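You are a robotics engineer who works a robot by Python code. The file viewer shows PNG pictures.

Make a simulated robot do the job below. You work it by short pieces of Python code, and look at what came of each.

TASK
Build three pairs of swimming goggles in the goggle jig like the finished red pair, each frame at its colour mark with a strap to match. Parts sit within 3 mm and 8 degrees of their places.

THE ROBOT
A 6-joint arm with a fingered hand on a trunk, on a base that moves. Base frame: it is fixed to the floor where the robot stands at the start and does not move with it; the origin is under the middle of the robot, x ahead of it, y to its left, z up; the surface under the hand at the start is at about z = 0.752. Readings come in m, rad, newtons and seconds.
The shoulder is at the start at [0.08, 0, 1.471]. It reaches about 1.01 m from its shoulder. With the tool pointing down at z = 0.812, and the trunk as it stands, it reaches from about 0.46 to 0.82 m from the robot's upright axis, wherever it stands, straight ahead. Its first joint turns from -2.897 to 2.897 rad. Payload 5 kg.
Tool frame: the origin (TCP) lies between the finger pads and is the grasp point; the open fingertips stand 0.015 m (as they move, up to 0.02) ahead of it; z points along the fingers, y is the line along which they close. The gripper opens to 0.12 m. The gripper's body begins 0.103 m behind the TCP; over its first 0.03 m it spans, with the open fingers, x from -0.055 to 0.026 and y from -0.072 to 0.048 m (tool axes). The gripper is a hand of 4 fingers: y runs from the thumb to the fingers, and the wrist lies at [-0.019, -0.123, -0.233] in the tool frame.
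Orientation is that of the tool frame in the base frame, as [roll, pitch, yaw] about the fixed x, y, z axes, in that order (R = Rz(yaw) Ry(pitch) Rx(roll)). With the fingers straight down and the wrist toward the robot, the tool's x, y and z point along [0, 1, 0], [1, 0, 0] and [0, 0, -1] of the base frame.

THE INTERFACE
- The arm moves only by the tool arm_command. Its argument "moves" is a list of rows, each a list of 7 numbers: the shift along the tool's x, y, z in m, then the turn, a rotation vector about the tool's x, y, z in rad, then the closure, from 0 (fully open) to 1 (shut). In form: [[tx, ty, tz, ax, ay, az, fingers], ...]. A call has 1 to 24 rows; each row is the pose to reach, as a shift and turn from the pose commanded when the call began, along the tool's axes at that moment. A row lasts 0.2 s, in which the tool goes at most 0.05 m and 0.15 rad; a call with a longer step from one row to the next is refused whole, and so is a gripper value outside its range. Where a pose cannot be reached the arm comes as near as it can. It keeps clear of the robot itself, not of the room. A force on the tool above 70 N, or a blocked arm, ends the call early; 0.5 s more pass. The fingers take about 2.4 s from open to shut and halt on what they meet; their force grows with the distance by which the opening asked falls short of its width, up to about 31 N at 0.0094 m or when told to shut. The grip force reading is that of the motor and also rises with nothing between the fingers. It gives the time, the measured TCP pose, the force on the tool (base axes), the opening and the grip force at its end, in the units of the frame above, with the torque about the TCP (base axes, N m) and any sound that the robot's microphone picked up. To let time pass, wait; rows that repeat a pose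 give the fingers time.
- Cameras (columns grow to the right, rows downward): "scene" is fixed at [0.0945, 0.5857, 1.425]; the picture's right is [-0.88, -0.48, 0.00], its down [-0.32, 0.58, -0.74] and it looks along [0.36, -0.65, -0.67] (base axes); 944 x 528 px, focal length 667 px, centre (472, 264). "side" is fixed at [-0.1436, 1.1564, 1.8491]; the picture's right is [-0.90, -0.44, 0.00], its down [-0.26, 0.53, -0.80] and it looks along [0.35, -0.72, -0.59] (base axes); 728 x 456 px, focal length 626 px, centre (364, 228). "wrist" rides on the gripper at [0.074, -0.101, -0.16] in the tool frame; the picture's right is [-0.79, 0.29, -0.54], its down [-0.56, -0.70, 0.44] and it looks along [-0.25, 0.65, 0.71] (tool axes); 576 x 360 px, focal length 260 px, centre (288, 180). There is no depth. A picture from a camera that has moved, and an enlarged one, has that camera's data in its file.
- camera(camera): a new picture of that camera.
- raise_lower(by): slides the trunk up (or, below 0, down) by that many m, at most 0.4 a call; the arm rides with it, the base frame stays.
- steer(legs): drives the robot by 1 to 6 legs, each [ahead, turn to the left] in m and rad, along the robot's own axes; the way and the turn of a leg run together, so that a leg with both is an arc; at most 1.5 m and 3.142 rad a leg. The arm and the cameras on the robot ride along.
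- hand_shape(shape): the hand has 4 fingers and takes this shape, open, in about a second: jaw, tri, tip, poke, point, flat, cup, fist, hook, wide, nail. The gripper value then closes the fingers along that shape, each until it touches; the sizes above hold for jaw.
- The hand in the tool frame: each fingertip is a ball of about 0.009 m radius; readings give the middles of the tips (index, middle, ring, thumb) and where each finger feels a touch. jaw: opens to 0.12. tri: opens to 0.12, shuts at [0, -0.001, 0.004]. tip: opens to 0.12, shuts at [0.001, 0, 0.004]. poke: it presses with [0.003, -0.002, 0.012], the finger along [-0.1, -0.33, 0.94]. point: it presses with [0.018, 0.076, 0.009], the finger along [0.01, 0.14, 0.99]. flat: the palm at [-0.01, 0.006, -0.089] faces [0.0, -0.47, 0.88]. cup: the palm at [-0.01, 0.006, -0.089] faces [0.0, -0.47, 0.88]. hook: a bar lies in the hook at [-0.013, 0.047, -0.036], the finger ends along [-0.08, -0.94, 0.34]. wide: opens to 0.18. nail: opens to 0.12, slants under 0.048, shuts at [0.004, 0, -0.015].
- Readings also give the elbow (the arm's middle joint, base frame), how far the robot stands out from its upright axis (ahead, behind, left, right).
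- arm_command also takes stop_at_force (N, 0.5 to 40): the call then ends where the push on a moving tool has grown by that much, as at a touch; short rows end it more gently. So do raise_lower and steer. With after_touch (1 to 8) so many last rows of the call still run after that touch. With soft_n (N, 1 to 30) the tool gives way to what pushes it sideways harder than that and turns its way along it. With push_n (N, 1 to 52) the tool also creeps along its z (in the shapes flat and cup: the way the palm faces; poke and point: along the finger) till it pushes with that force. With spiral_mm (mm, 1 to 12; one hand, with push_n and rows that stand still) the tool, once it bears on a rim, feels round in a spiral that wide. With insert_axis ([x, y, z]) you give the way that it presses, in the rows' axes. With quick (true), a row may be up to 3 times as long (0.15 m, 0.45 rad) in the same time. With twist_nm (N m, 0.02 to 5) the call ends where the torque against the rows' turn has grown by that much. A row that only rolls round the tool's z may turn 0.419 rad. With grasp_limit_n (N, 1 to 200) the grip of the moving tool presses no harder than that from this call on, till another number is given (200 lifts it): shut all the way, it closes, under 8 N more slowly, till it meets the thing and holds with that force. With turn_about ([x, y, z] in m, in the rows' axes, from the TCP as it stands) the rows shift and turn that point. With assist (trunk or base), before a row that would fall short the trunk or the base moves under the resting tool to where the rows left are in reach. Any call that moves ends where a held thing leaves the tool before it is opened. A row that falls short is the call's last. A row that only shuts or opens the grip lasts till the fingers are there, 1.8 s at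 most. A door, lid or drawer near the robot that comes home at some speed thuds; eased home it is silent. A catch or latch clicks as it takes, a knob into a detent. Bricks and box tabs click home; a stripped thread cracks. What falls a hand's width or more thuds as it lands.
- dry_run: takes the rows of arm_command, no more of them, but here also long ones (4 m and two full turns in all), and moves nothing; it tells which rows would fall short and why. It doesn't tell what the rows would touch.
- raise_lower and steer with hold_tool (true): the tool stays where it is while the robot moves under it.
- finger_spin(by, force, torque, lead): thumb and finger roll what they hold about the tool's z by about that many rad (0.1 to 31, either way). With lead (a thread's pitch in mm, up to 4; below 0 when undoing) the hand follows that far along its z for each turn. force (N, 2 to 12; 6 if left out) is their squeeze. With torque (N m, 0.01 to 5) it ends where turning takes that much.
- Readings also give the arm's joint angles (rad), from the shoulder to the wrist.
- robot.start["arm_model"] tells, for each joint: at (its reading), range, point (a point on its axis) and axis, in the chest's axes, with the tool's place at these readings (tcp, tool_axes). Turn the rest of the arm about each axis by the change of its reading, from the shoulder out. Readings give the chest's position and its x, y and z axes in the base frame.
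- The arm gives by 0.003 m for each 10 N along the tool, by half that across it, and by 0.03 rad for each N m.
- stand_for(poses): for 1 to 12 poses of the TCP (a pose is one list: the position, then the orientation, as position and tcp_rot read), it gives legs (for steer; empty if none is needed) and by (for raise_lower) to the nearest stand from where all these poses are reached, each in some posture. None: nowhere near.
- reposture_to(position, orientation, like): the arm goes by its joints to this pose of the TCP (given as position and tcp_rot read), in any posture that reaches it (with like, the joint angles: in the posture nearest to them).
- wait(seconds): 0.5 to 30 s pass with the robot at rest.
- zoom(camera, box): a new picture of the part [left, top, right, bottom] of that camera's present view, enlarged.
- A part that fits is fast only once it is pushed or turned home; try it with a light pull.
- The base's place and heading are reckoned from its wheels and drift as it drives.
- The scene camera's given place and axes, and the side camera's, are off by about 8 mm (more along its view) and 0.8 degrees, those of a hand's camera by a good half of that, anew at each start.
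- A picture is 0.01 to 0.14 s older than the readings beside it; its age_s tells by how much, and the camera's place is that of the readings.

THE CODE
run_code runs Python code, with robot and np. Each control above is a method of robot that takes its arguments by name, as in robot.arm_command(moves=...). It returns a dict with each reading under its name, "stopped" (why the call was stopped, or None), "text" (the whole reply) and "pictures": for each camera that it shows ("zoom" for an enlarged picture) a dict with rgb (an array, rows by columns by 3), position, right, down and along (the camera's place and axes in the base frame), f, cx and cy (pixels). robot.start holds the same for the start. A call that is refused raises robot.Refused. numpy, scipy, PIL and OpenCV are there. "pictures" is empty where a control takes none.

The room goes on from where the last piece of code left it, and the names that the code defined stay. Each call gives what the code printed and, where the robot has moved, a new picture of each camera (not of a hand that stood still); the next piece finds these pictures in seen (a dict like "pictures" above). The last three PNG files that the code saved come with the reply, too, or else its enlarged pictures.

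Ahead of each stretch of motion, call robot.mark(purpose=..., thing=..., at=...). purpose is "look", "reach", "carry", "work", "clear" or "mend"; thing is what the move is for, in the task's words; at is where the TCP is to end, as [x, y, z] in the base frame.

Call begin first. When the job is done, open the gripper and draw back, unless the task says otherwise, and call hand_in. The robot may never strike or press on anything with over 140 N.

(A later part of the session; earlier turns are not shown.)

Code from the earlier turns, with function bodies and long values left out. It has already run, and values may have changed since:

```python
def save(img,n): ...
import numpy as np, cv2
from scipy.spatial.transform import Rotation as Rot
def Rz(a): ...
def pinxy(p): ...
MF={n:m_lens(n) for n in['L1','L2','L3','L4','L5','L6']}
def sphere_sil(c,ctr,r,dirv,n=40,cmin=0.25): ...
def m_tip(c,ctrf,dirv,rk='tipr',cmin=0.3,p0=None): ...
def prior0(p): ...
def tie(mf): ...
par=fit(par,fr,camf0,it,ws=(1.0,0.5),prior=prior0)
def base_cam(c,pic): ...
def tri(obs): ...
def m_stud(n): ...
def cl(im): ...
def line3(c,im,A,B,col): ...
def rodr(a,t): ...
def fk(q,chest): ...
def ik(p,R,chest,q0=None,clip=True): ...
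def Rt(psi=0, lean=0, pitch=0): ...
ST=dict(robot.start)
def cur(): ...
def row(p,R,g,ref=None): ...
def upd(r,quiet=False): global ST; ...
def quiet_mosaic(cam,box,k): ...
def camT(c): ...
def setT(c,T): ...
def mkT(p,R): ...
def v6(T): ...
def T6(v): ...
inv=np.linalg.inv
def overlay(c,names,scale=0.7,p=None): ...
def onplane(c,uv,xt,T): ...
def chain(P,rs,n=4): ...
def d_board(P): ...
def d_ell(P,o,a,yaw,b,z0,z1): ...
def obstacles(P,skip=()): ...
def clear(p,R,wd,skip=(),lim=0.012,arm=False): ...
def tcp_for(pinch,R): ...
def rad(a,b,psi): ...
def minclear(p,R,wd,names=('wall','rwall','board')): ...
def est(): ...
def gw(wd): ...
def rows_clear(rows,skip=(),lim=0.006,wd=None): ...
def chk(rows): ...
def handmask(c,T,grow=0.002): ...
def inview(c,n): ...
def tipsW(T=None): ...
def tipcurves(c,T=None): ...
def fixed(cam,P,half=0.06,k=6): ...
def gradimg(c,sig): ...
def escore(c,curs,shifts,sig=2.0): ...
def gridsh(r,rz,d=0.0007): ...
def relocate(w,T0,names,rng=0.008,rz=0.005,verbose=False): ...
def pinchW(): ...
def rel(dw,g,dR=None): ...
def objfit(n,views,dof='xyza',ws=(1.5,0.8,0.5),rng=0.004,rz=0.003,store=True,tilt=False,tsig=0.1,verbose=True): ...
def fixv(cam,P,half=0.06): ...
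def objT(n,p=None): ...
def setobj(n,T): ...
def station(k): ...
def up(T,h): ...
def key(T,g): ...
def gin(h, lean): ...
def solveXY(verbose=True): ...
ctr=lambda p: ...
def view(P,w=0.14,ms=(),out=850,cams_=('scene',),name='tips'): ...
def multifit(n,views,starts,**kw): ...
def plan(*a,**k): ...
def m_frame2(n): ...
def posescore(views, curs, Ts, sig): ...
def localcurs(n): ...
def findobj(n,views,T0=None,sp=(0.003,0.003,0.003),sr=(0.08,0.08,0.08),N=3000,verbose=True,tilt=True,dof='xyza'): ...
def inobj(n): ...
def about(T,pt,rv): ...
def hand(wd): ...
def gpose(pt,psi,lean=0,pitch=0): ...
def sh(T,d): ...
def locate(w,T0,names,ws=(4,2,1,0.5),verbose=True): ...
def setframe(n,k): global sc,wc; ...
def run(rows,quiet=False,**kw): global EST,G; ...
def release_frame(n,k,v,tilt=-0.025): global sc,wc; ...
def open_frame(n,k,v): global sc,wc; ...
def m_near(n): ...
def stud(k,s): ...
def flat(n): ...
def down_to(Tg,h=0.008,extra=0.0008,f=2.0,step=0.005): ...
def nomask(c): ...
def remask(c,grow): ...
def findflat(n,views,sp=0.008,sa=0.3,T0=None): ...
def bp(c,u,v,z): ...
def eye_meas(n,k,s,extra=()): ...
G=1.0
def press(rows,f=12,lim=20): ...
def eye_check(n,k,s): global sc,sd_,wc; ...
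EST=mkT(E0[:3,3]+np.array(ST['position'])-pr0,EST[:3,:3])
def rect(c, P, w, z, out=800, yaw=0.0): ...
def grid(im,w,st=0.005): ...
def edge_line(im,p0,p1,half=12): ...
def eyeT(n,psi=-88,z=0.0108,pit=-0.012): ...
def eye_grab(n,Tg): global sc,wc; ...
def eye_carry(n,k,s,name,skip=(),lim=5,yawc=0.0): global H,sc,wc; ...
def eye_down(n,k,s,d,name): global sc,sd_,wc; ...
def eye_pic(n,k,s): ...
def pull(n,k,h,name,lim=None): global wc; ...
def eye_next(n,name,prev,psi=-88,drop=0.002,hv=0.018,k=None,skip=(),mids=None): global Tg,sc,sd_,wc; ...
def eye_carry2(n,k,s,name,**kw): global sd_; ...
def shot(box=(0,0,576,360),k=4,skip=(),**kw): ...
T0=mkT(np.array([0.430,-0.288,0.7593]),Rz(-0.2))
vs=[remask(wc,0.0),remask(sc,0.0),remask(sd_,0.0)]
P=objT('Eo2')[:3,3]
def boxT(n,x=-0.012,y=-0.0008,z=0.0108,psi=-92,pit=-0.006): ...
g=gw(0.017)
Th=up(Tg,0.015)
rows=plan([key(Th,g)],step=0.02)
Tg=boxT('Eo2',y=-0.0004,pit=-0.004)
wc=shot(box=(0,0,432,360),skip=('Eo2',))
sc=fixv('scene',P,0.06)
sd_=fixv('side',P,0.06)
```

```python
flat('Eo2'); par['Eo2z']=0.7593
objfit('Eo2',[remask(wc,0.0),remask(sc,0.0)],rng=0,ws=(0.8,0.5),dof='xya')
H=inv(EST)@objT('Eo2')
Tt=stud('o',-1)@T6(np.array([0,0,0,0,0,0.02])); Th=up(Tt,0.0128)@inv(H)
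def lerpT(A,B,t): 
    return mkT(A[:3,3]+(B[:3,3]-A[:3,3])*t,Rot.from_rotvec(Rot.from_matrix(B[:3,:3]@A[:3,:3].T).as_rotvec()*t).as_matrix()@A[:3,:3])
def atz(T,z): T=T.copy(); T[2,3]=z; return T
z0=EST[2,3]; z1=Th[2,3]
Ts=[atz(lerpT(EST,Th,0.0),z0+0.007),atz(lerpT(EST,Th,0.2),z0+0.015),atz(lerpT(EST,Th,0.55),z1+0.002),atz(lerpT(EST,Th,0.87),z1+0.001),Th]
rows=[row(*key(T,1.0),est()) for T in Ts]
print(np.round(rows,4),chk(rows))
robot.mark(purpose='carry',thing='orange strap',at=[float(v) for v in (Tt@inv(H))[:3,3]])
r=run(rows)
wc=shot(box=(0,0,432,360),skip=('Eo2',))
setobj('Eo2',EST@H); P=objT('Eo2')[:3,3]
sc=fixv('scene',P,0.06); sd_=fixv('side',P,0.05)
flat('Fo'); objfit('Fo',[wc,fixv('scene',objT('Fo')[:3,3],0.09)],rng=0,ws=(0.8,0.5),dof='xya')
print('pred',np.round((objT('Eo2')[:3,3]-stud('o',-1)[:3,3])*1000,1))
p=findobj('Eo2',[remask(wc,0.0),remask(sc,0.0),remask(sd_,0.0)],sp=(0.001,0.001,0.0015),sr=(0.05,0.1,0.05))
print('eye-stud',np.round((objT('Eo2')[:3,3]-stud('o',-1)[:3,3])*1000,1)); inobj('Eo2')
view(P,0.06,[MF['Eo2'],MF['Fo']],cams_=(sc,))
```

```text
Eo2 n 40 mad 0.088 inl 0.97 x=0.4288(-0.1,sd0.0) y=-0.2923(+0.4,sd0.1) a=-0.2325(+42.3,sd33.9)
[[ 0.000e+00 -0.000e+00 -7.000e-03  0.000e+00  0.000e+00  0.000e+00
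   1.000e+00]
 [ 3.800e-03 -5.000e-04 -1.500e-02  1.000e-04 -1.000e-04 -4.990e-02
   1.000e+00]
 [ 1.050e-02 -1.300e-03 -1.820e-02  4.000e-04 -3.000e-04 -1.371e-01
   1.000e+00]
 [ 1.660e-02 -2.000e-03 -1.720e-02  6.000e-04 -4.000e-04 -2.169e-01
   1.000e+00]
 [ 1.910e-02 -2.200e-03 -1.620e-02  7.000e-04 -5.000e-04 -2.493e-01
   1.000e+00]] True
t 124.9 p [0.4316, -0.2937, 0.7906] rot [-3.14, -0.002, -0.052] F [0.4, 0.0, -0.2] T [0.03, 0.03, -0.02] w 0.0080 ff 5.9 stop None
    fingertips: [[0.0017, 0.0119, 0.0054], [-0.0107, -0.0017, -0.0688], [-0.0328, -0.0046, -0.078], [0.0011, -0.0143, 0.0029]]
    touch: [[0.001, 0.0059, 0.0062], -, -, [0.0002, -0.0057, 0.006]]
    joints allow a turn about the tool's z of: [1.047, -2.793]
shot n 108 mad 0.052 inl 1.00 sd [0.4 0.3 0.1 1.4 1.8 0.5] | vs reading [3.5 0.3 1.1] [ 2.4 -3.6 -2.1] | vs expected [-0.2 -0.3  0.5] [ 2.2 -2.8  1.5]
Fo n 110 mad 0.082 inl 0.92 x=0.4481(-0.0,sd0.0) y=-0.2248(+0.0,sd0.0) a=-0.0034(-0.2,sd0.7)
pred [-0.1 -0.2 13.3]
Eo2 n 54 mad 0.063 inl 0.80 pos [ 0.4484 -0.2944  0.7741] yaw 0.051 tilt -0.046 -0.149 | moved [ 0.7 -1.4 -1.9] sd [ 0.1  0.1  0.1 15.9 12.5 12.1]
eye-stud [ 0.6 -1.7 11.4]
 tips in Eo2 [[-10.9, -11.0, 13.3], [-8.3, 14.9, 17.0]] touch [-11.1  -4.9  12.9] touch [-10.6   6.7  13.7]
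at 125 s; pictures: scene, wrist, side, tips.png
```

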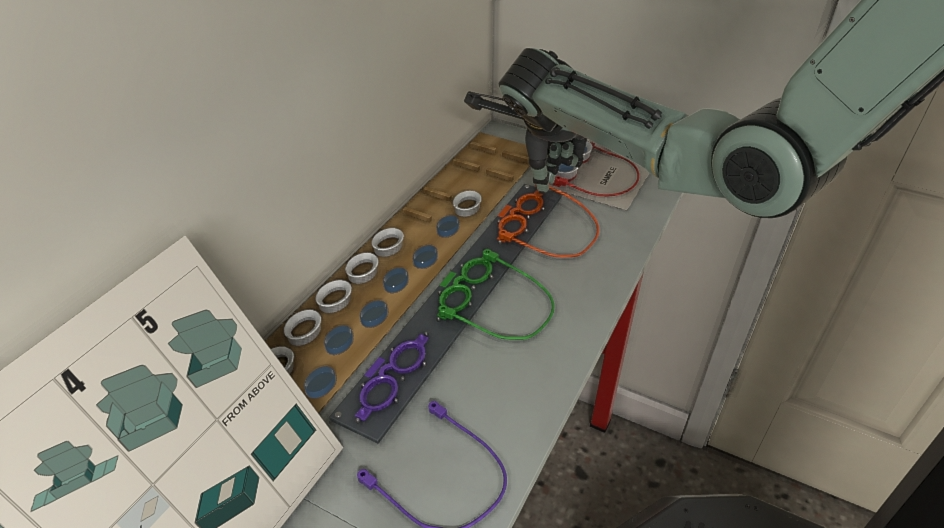

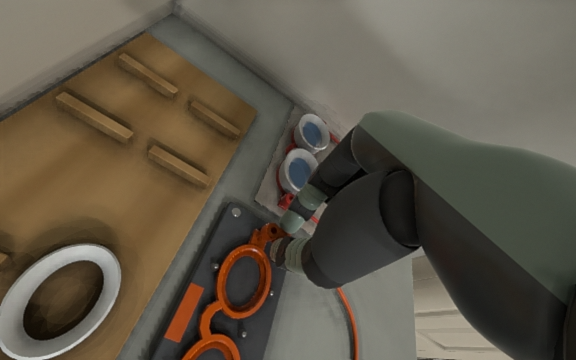

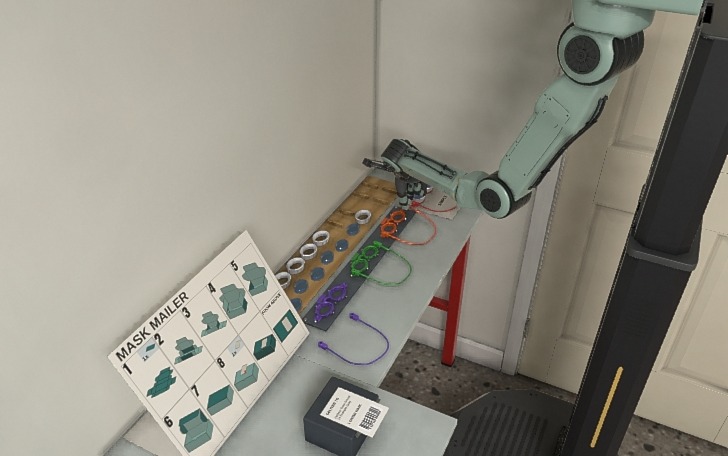

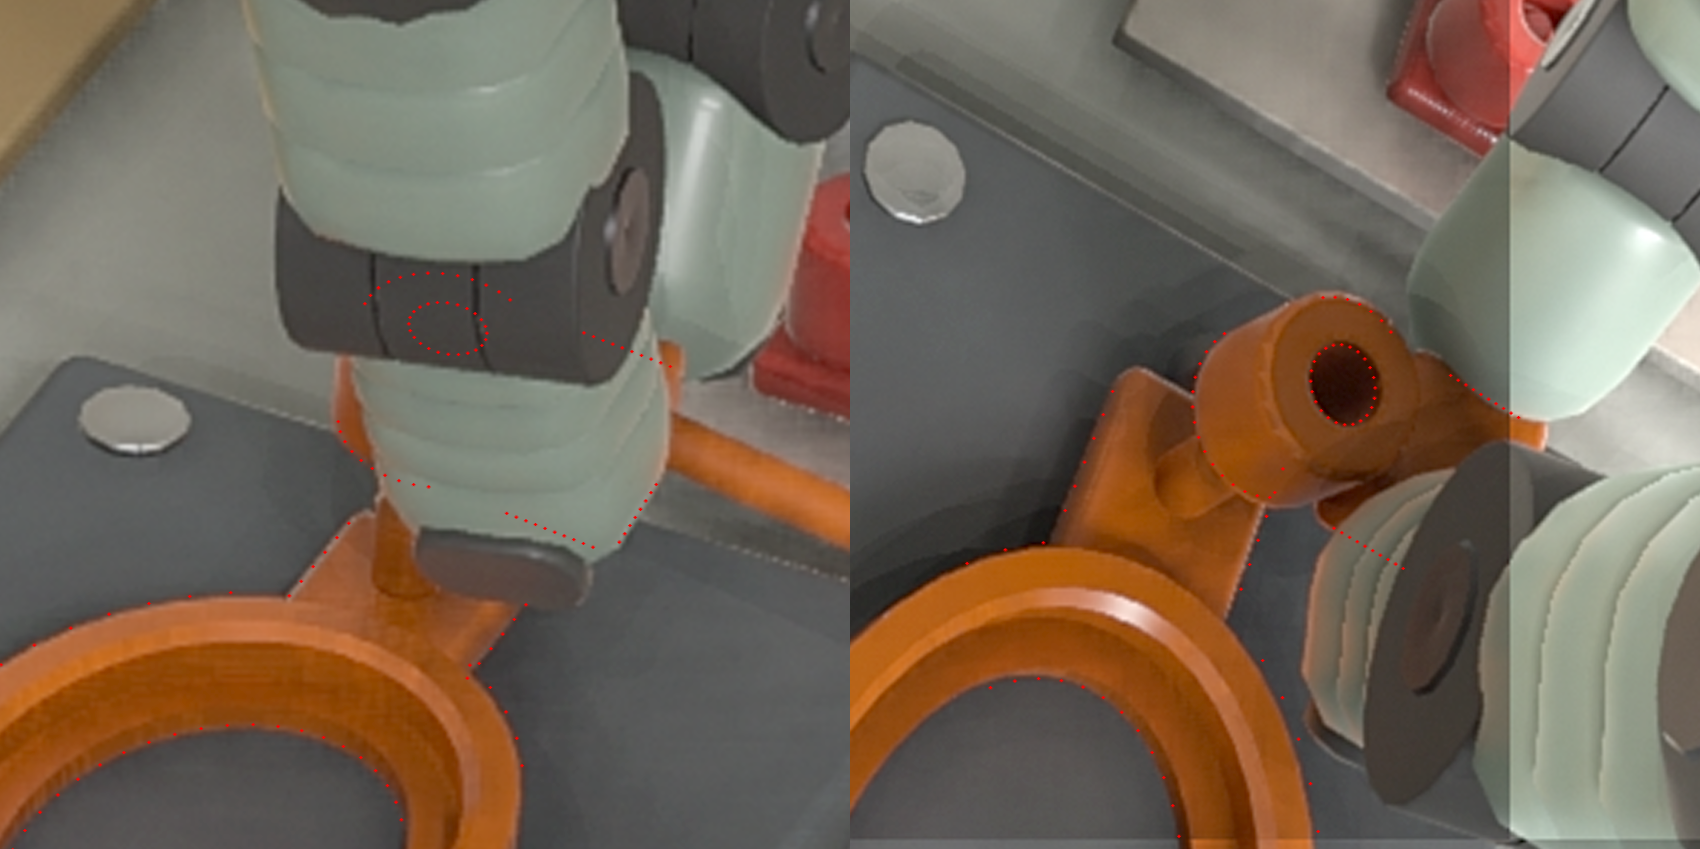

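```python
pf=objfit('Fo',[wc],rng=0,ws=(0.8,0.5),dof='xya',store=False)
ps=objfit('Fo',[fixv('scene',objT('Fo')[:3,3],0.09)],rng=0,ws=(0.8,0.5),dof='xya',store=False)
Sw=(objT('Fo',pf)@[0,-0.068,0.003,1])[:3]; Ss=(objT('Fo',ps)@[0,-0.068,0.003,1])[:3]
print(Sw,Ss)
for z in (0.7735,0.7745,0.7755,0.7765):
    setobj('Eo2',mkT(np.array([0.4484+(z-0.7741)*0.37,-0.2944+(z-0.7741)*0.6,z]),Rot.from_rotvec([0,-0.1,0]).as_matrix()))
    p=objfit('Eo2',[remask(wc,0.0)],rng=0,ws=(0.8,0.5),dof='xy',tilt=True,store=False)
    q=objfit('Eo2',[remask(sc,-0.001),remask(sd_,-0.001)],rng=0,ws=(0.8,0.5),dof='xy',tilt=False,store=False)
    print('   wrist rel',np.round((objT('Eo2',p)[:3,3]-Sw)*1000,1),'scene rel',np.round((objT('Eo2',q)[:3,3]-Ss)*1000,1))
```

```text
Fo n 43 mad 0.055 inl 0.91 x=0.4479(-0.1,sd0.1) y=-0.2248(-0.0,sd0.0) a=-0.0010(+2.4,sd1.5)
Fo n 77 mad 0.075 inl 0.92 x=0.4481(+0.0,sd0.0) y=-0.2247(+0.1,sd0.1) a=-0.0038(-0.5,sd0.8)
[ 0.44786375 -0.29282668  0.76274234] [ 0.44783682 -0.29265578  0.76274234]
Eo2 n 35 mad 0.074 inl 0.89 x=0.4479(-0.3,sd0.1) y=-0.2951(-0.4,sd0.1) rx=-0.0708(-70.8,sd13.5) ry=-0.1191(-19.1,sd13.0)
Eo2 n 22 mad 0.068 inl 0.91 x=0.4482(-0.0,sd0.1) y=-0.2942(+0.6,sd0.1)
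   wrist rel [ 0.  -2.3 10.8] scene rel [ 0.3 -1.5 10.8]
Eo2 n 35 mad 0.099 inl 0.91 x=0.4482(-0.3,sd0.1) y=-0.2945(-0.4,sd0.1) rx=-0.0690(-69.0,sd14.4) ry=-0.1190(-19.0,sd12.1)
Eo2 n 16 mad 0.142 inl 0.75 x=0.4480(-0.6,sd0.1) y=-0.2934(+0.7,sd0.2)
   wrist rel [ 0.4 -1.7 11.8] scene rel [ 0.2 -0.8 11.8]
Eo2 n 38 mad 0.103 inl 0.84 x=0.4486(-0.3,sd0.1) y=-0.2939(-0.3,sd0.1) rx=-0.0603(-60.3,sd13.8) ry=-0.1148(-14.8,sd15.7)
Eo2 n 8 mad 0.126 inl 0.62 x=0.4487(-0.2,sd0.2) y=-0.2932(+0.3,sd0.2)
   wrist rel [ 0.7 -1.  12.8] scene rel [ 0.9 -0.6 12.8]
Eo2 n 39 mad 0.060 inl 0.95 x=0.4481(-1.2,sd0.2) y=-0.2932(-0.3,sd0.1) rx=-0.0555(-55.5,sd11.7) ry=-0.0341(+65.9,sd19.2)
Eo2 n 10 mad 0.147 inl 0.90 x=0.4465(-2.8,sd0.1) y=-0.2906(+2.4,sd0.2)
   wrist rel [ 0.2 -0.4 13.8] scene rel [-1.4  2.1 13.8]
at 125 s; pictures: 1297_zoom.png, 1298_zoom.png
```

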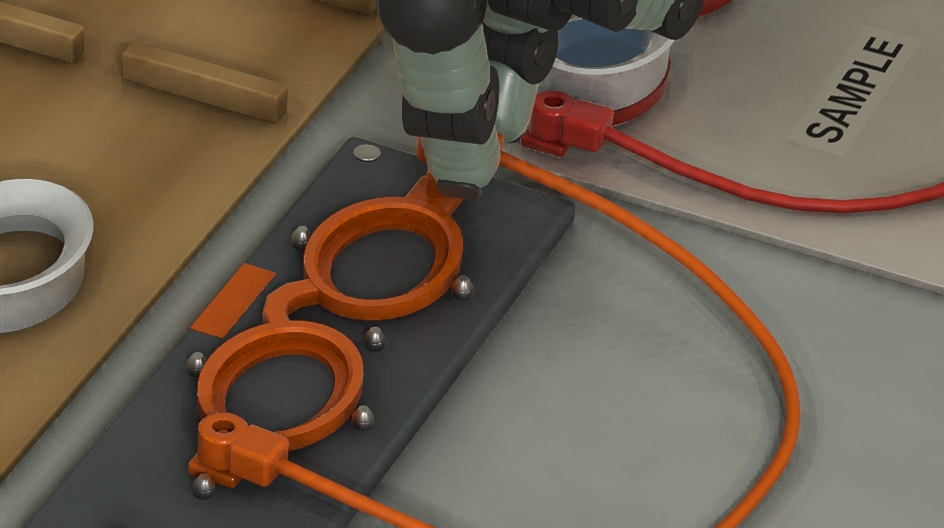

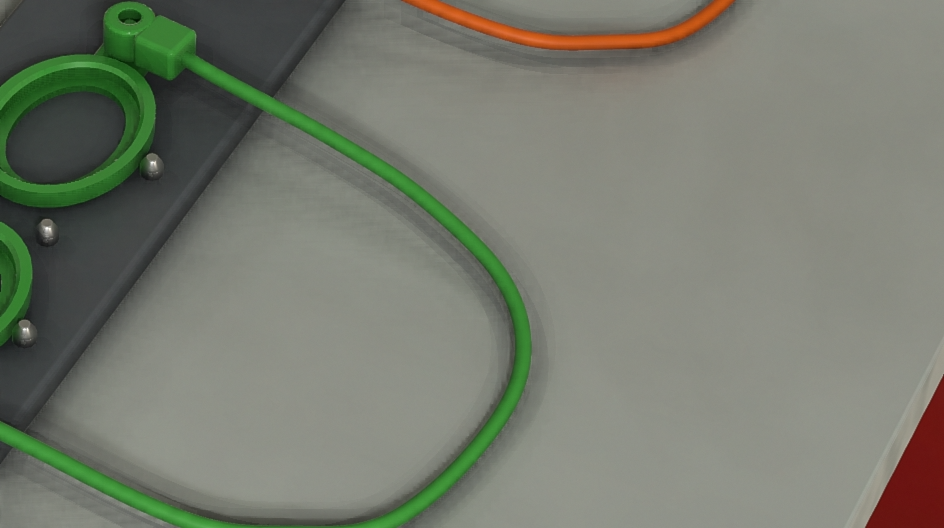

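```python
e=Sw+np.array([0.0006,-0.0009,0.0128]); setobj('Eo2',mkT(e,Rot.from_rotvec([-0.04,-0.11,0]).as_matrix()@Rz(0.02)))
Hh=inv(EST)@objT('Eo2')
T1=sh(about(EST,e,[0.01,0.07,0]),[-0.0004,0.0007,0])
Ts=[up(T1,z) for z in (-0.0022,-0.005,-0.008,-0.011,-0.013)]
robot.mark(purpose='work',thing='orange strap',at=[float(v) for v in Ts[-1][:3,3]])
rows=[row(*key(T,1.0),est()) for T in Ts]; print(chk(rows))
r=run(rows,stop_at_force=3)
wc=shot(box=(0,0,432,360),skip=('Eo2',))
setobj('Eo2',EST@Hh); P=objT('Eo2')[:3,3]
sc=fixv('scene',P,0.06); sd_=fixv('side',P,0.05)
flat('Fo'); objfit('Fo',[wc,fixv('scene',objT('Fo')[:3,3],0.09)],rng=0,ws=(0.8,0.5),dof='xya')
print('pred',np.round((objT('Eo2')[:3,3]-stud('o',-1)[:3,3])*1000,1))
p=findobj('Eo2',[remask(wc,0.0),remask(sc,0.0),remask(sd_,0.0)],sp=(0.0006,0.0006,0.0015),sr=(0.05,0.1,0.05))
print('eye-stud',np.round((objT('Eo2')[:3,3]-stud('o',-1)[:3,3])*1000,1)); inobj('Fo')
view(P,0.06,[MF['Eo2'],MF['Fo']],cams_=(sc,))
```

```text
True
t 126.6 p [0.4333, -0.2928, 0.7789] rot [-3.132, 0.071, -0.053] F [-0.9, 0.5, 0.8] T [0.04, -0.03, -0.03] w 0.0080 ff 6.0 stop stopped in row 5: the force on the tool changed by as much as was asked; the commanded pose now lies on the row's line, as far along as the tool got
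    fingertips: [[0.0017, 0.0119, 0.0054], [-0.0107, -0.0017, -0.0688], [-0.0328, -0.0046, -0.078], [0.0011, -0.0143, 0.0029]]
    touch: [[0.0012, 0.0056, 0.0054], -, -, [0.0013, -0.0073, 0.0061]]
    joints allow a turn about the tool's z of: [0.698, -2.618]
    stopped in row 5: the force on the tool changed by as much as was asked; the commanded pose now lies on the row's line, as far along as the tool got
shot n 117 mad 0.050 inl 0.97 sd [0.3 0.2 0.2 1.3 1.6 0.5] | vs reading [ 2.5 -0.1  1.4] [ 1.  -2.9 -0.1] | vs expected [-0.9 -0.4  0.3] [ 1.  -2.9 -0.1]
Fo n 103 mad 0.098 inl 0.89 x=0.4479(-0.2,sd0.0) y=-0.2247(+0.1,sd0.0) a=0.0001(+3.4,sd0.7)
pred [ 0.1 -0.3  0.4]
Eo2 n 51 mad 0.071 inl 0.94 pos [ 0.4475 -0.2934  0.7632] yaw -0.036 tilt -0.043 -0.022 | moved [-0.5 -0.4  0. ] sd [ 0.1  0.1  0.1 31.5 13.8 12.9]
eye-stud [-0.4 -0.7  0.5]
 tips in Fo [[-11.3, -80.1, 15.0], [-10.4, -54.0, 17.8]] touch [-11.5 -73.8  15.1] touch [-10.8 -60.9  14.5]
at 127 s; pictures: scene, wrist, side, tips.png
```

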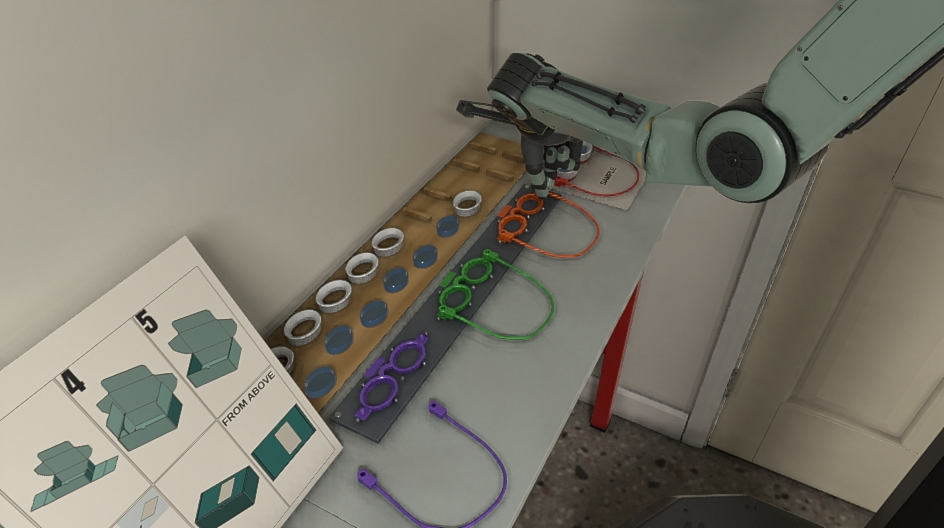

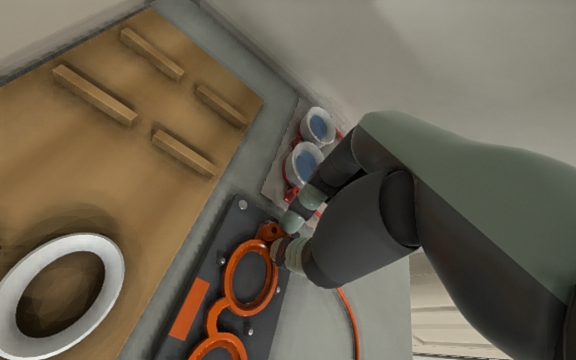

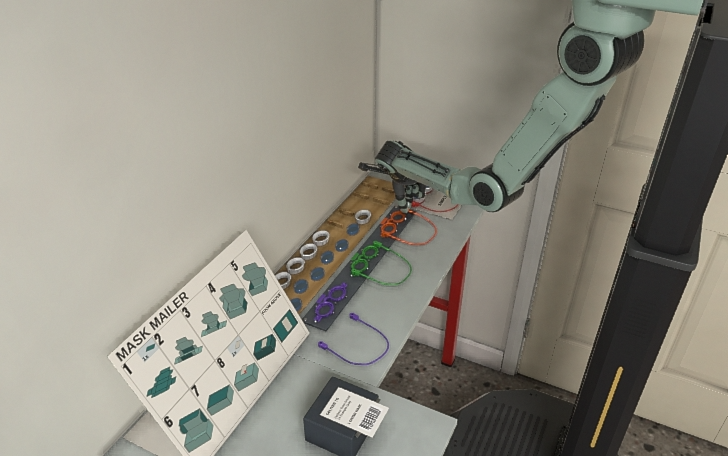

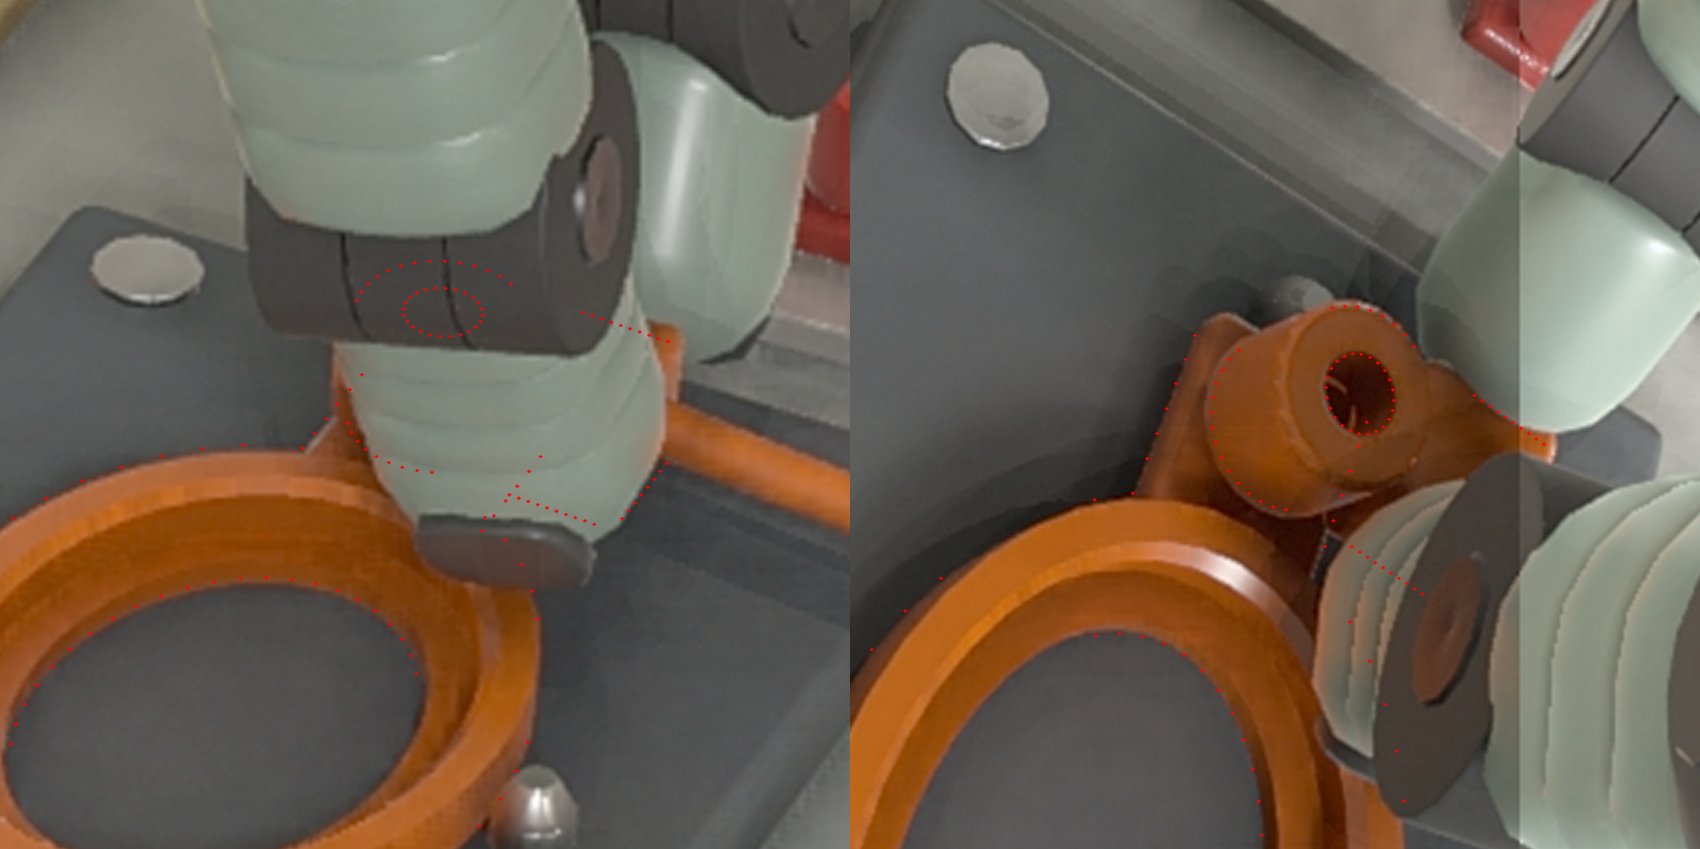

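```python
pw=pinchW()
T1=about(EST,pw,[0,0.02,0]); T2=about(EST,pw,[0,0.04,0])
robot.mark(purpose='work',thing='orange strap',at=[float(v) for v in EST[:3,3]-[0,0,0.001]])
r=press([row(*key(T1,1.0),est())]+[row(*key(T2,1.0),est())]*4,7,14)
wc=shot(box=(0,0,432,360),skip=('Eo2',))
sc=fixv('scene',P,0.06); sd_=fixv('side',P,0.05)
flat('Fo'); objfit('Fo',[wc,fixv('scene',objT('Fo')[:3,3],0.09)],rng=0,ws=(0.8,0.5),dof='xya')
p=findobj('Eo2',[remask(wc,0.0),remask(sc,0.0),remask(sd_,0.0)],sp=(0.0006,0.0006,0.001),sr=(0.05,0.1,0.05))
print('eye-stud',np.round((objT('Eo2')[:3,3]-stud('o',-1)[:3,3])*1000,1)); inobj('Fo')
view(P,0.06,[MF['Eo2'],MF['Fo']],cams_=(sc,))
```

```text
t 127.7 p [0.432, -0.2925, 0.7789] rot [-3.136, 0.106, -0.053] F [-1.4, 1.4, 7.3] T [0.08, -0.01, -0.03] w 0.0055 ff 13.8 stop None
    mean force: [-1.39, 0.93, 7.18]
    fingertips: [[0.0024, 0.0113, 0.0055], [-0.0107, -0.0017, -0.0688], [-0.034, -0.0049, -0.0779], [-0.0005, -0.0134, 0.0028]]
    touch: [[0.0019, 0.0056, 0.0063], -, -, [0.001, -0.0094, 0.009]]
    joints allow a turn about the tool's z of: [0.698, -2.618]
went [-1.3  0.3  0. ] HEARD None
shot n 120 mad 0.057 inl 1.00 sd [0.3 0.2 0.2 1.3 1.5 0.5] | vs reading [ 4.4 -0.3  1.1] [ 0.4 -5.5 -0.5] | vs expected [ 1.9 -0.2 -0.3] [ 0.4 -5.5 -0.5]
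Fo n 102 mad 0.114 inl 0.96 x=0.4477(-0.2,sd0.0) y=-0.2245(+0.2,sd0.1) a=0.0037(+3.7,sd0.7)
Eo2 n 56 mad 0.092 inl 0.89 pos [ 0.4481 -0.2923  0.763 ] yaw -0.069 tilt -0.023 -0.043 | moved [ 0.6  1.1 -0.2] sd [ 0.1  0.1  0.1 12.5 15.8 11.8]
eye-stud [0.2 0.2 0.2]
 tips in Fo [[-10.3, -79.6, 14.5], [-11.5, -54.8, 17.6]] touch [-10.6 -73.9  13.8] touch [-10.9 -58.8  11.3]
at 128 s; pictures: scene, wrist, side, tips.png
```

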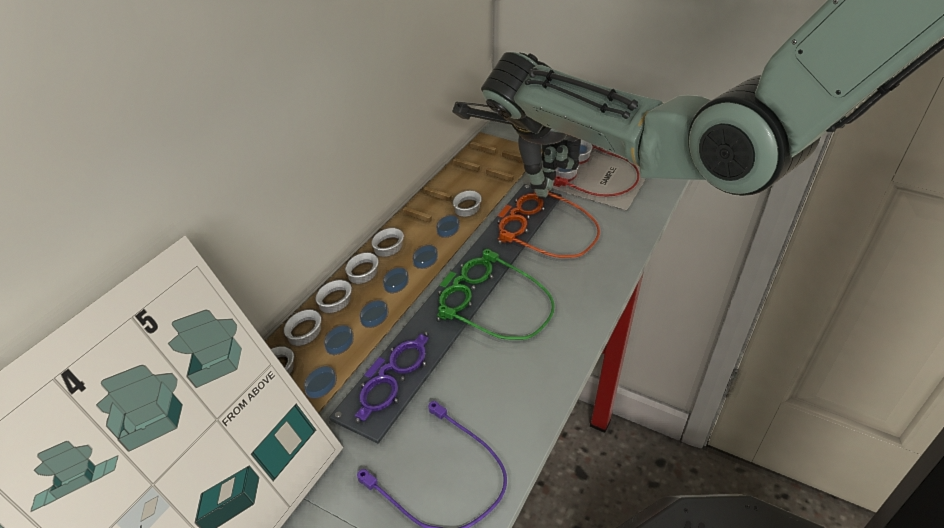

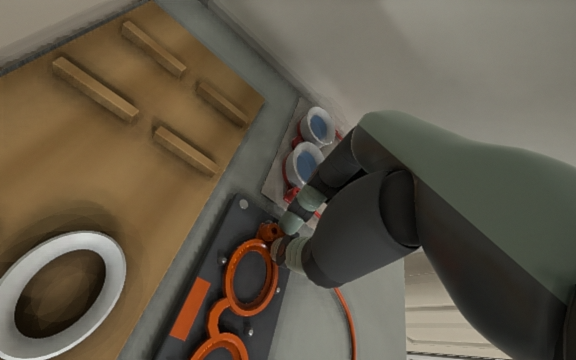

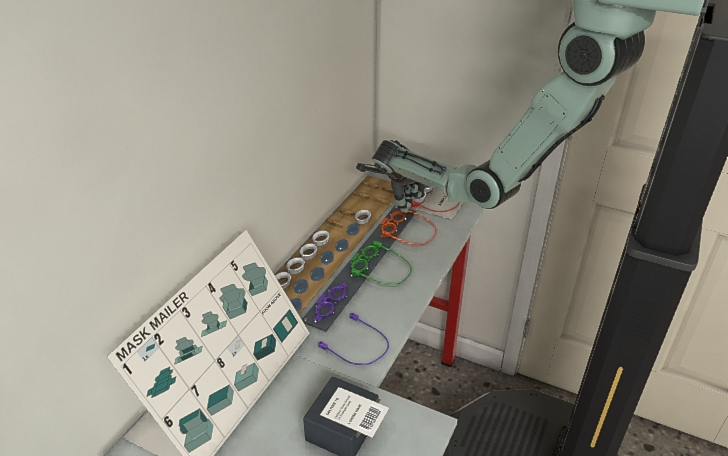

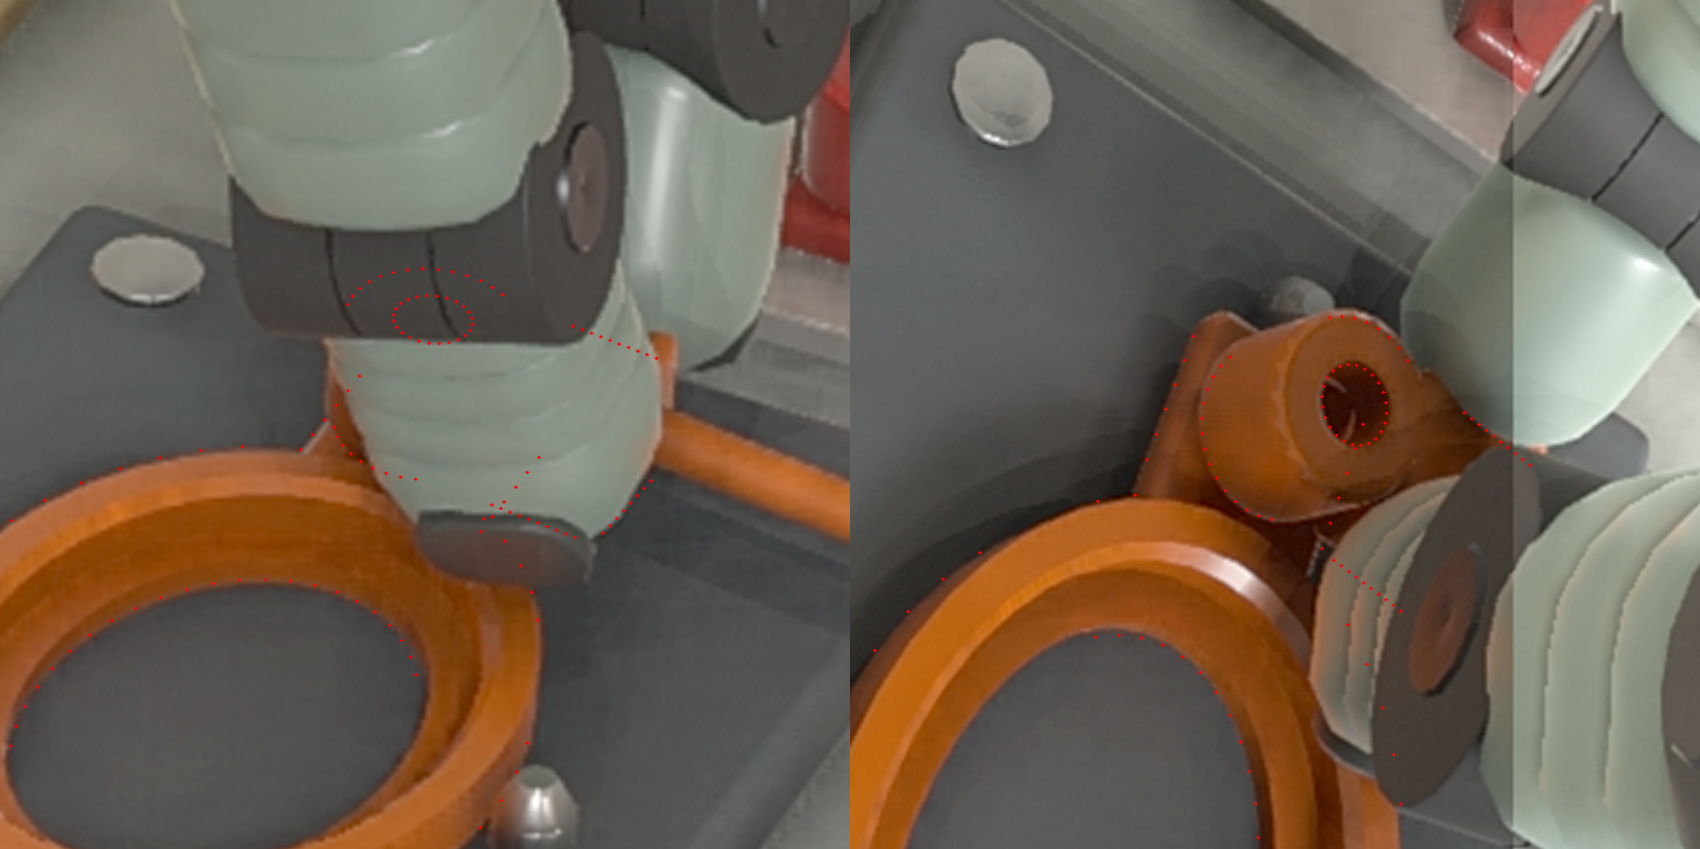

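```python
S=stud('o',-1); g=gw(0.018)
Tg=S@gpose([-0.0012,0.0,0.0118],-92); Tg=about(Tg,S[:3,3]+[0,0,0.012],-0.015*Tg[:3,0])
robot.mark(purpose='mend',thing='orange strap',at=[float(v) for v in Tg[:3,3]])
E0=EST.copy(); pr0=np.array(ST['position'])
r=run([rel([0,0,0.0035],1.0),rel([0,0,0.0035],g)],grasp_limit_n=6)
EST[:3,3]=E0[:3,3]+np.array(ST['position'])-pr0
print(v6(EST),v6(Tg))
Ts=[up(lerpT(EST,Tg,0.3),0.002),up(lerpT(EST,Tg,0.75),0.003),up(Tg,0.002),Tg]
rows=[row(*key(T,g),est()) for T in Ts]
r=run(rows,stop_at_force=3)
r=run([rel([0,0,0],1.0)],grasp_limit_n=6)
wc=shot(box=(0,0,432,360),skip=('Eo2',))
sc=fixv('scene',P,0.06); sd_=fixv('side',P,0.05)
flat('Fo'); objfit('Fo',[wc,fixv('scene',objT('Fo')[:3,3],0.09)],rng=0,ws=(0.8,0.5),dof='xya')
p=findobj('Eo2',[remask(wc,0.0),remask(sc,0.0),remask(sd_,0.0)],sp=(0.0006,0.0006,0.001),sr=(0.05,0.1,0.05))
print('eye-stud',np.round((objT('Eo2')[:3,3]-stud('o',-1)[:3,3])*1000,1)); inobj('Fo')
eye_pic('Eo2','o',-1)
```

```text
t 129.4 p [0.4333, -0.2907, 0.7793] rot [-3.136, 0.11, -0.054] F [0.6, 0.3, -0.8] T [-0.02, -0.01, 0.0] w 0.0182 ff 0.1 stop None
    fingertips: [[0.0011, 0.0188, 0.005], [-0.0109, -0.0042, -0.0599], [-0.0328, -0.0073, -0.0654], [-0.0001, -0.0202, 0.0032]]
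    joints allow a turn about the tool's z of: [0.698, -2.618]
[ 0.43770916 -0.29100939  0.78042604 -3.12756361  0.08405191  0.15702494] [ 4.46211051e-01 -2.92430703e-01  7.78542545e-01  3.12621421e+00
 -4.87608040e-02 -3.65712887e-04]
t 130.7 p [0.4419, -0.2938, 0.7769] rot [3.129, 0.007, -0.033] F [-0.1, -0.4, -0.4] T [0.02, 0.0, -0.04] w 0.0184 ff 0.2 stop None
    fingertips: [[0.0011, 0.0188, 0.005], [-0.0117, -0.0043, -0.0561], [-0.0316, -0.0081, -0.066], [-0.0001, -0.0202, 0.0032]]
    joints allow a turn about the tool's z of: [0.873, -2.618]
t 132.0 p [0.4421, -0.2935, 0.7773] rot [3.129, 0.006, -0.034] F [0.5, 1.6, 0.5] T [0.03, 0.0, 0.0] w 0.0067 ff 5.6 stop None
    mean force: [0.42, 0.86, 0.34]
    fingertips: [[0.0021, 0.0096, 0.005], [-0.0114, -0.004, -0.0617], [-0.0317, -0.0084, -0.0712], [0.0, -0.0172, 0.0036]]
    touch: [[0.0041, 0.0041, 0.0047], -, -, [-0.0023, -0.0124, 0.0076]]
    joints allow a turn about the tool's z of: [0.873, -2.618]
shot n 101 mad 0.052 inl 0.99 sd [0.3 0.2 0.1 1.3 1.7 0.5] | vs reading [ 1.7 -0.2  1.1] [-0.5 -2.6  0.4] | vs expected [-2.4 -1.3 -0.2] [ 2.1  3.3 -2.4]
Fo n 99 mad 0.102 inl 0.92 x=0.4476(-0.0,sd0.0) y=-0.2243(+0.2,sd0.1) a=0.0074(+3.7,sd0.7)
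Eo2 n 61 mad 0.037 inl 0.98 pos [ 0.4481 -0.2916  0.764 ] yaw 0.048 tilt 0.101 -0.025 | moved [0.1 0.7 1. ] sd [ 0.1  0.3  0.1 17.2 34.5 13.2]
eye-stud [0.  0.8 1.3]
 tips in Fo [[-2.6, -79.1, 13.7], [-3.6, -52.2, 14.8]] touch [ -0.4 -73.7  14. ] touch [ -6.1 -56.9  10.9]
at 132 s; pictures: scene, wrist, side, tips.png
```

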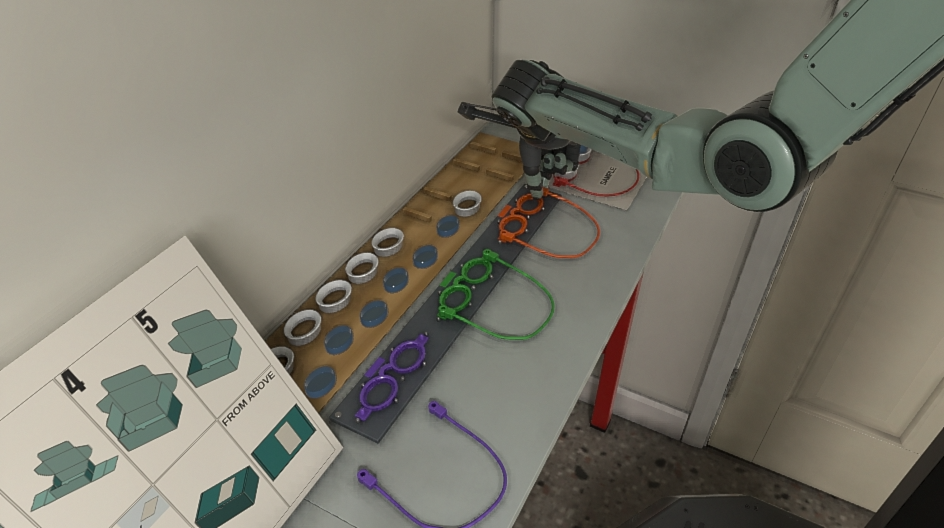

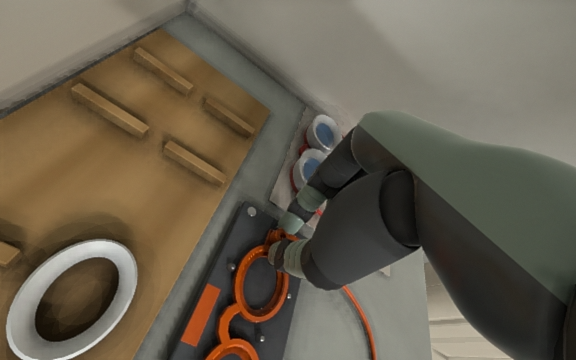

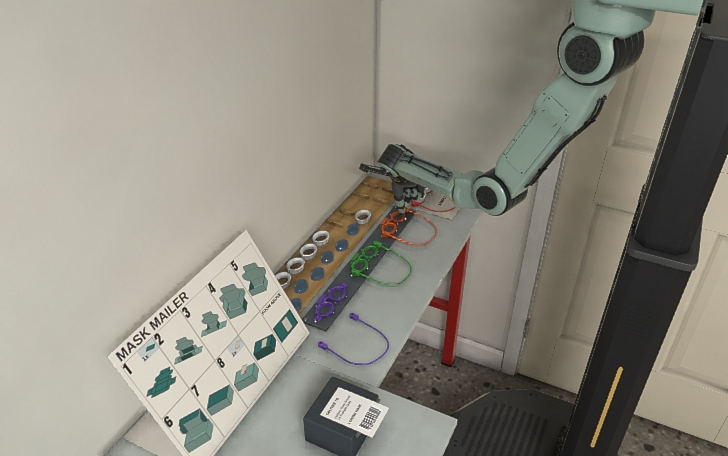

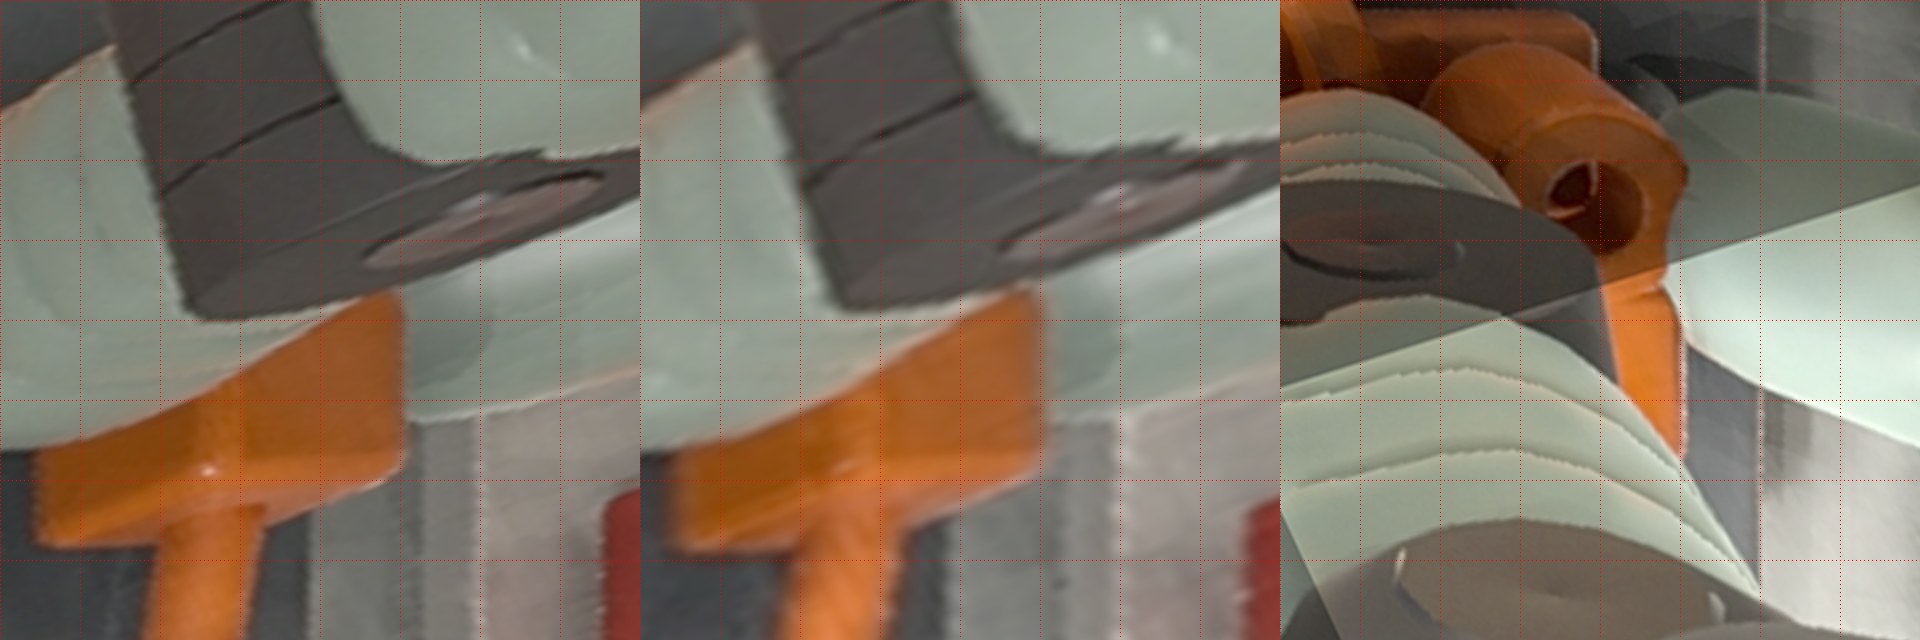

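```python
robot.mark(purpose='work',thing='orange strap',at=[float(v) for v in EST[:3,3]+[0.0012,0.0008,-0.001]])
r=press([rel([0.0012,0.0008,0],1.0)]*5,11,16)
eye_check('Eo2','o',-1)
eye_pic('Eo2','o',-1)
```

```text
t 133.1 p [0.4417, -0.2937, 0.7756] rot [3.127, 0.002, -0.034] F [-2.8, 1.9, 10.1] T [0.09, -0.05, -0.14] w 0.0055 ff 16.0 stop None
    mean force: [-3.13, 1.3, 10.53]
    fingertips: [[0.0019, 0.0081, 0.0044], [-0.0119, -0.0031, -0.0691], [-0.0325, -0.0047, -0.078], [0.0, -0.0157, 0.0034]]
    touch: [[0.0029, 0.0038, 0.0058], -, -, [-0.0012, -0.0132, 0.0077]]
    joints allow a turn about the tool's z of: [0.873, -2.618]
went [-0.4 -0.2 -1.7] HEARD None
shot n 102 mad 0.047 inl 0.99 sd [0.3 0.2 0.1 1.3 1.6 0.5] | vs reading [ 3.1 -0.4  1.6] [-0.3 -2.5 -3.2] | vs expected [ 1.4 -0.2  0.6] [-0.3 -2.5 -3.2]
Fo n 99 mad 0.113 inl 0.92 x=0.4476(+0.0,sd0.0) y=-0.2244(-0.0,sd0.0) a=0.0089(+1.4,sd0.8)
Eo2 n 50 mad 0.058 inl 0.86 x=0.4483(+0.0,sd0.1) y=-0.2921(+0.2,sd0.2) z=0.7634(+0.6,sd0.1) a=0.0713(+62.4,sd10.6) rx=0.0292(+29.2,sd26.0) ry=0.0506(+50.6,sd11.2)
eye-stud [0.  0.2 0.6] yaw rel 0.062
at 133 s; pictures: scene, wrist, side, tips.png
```

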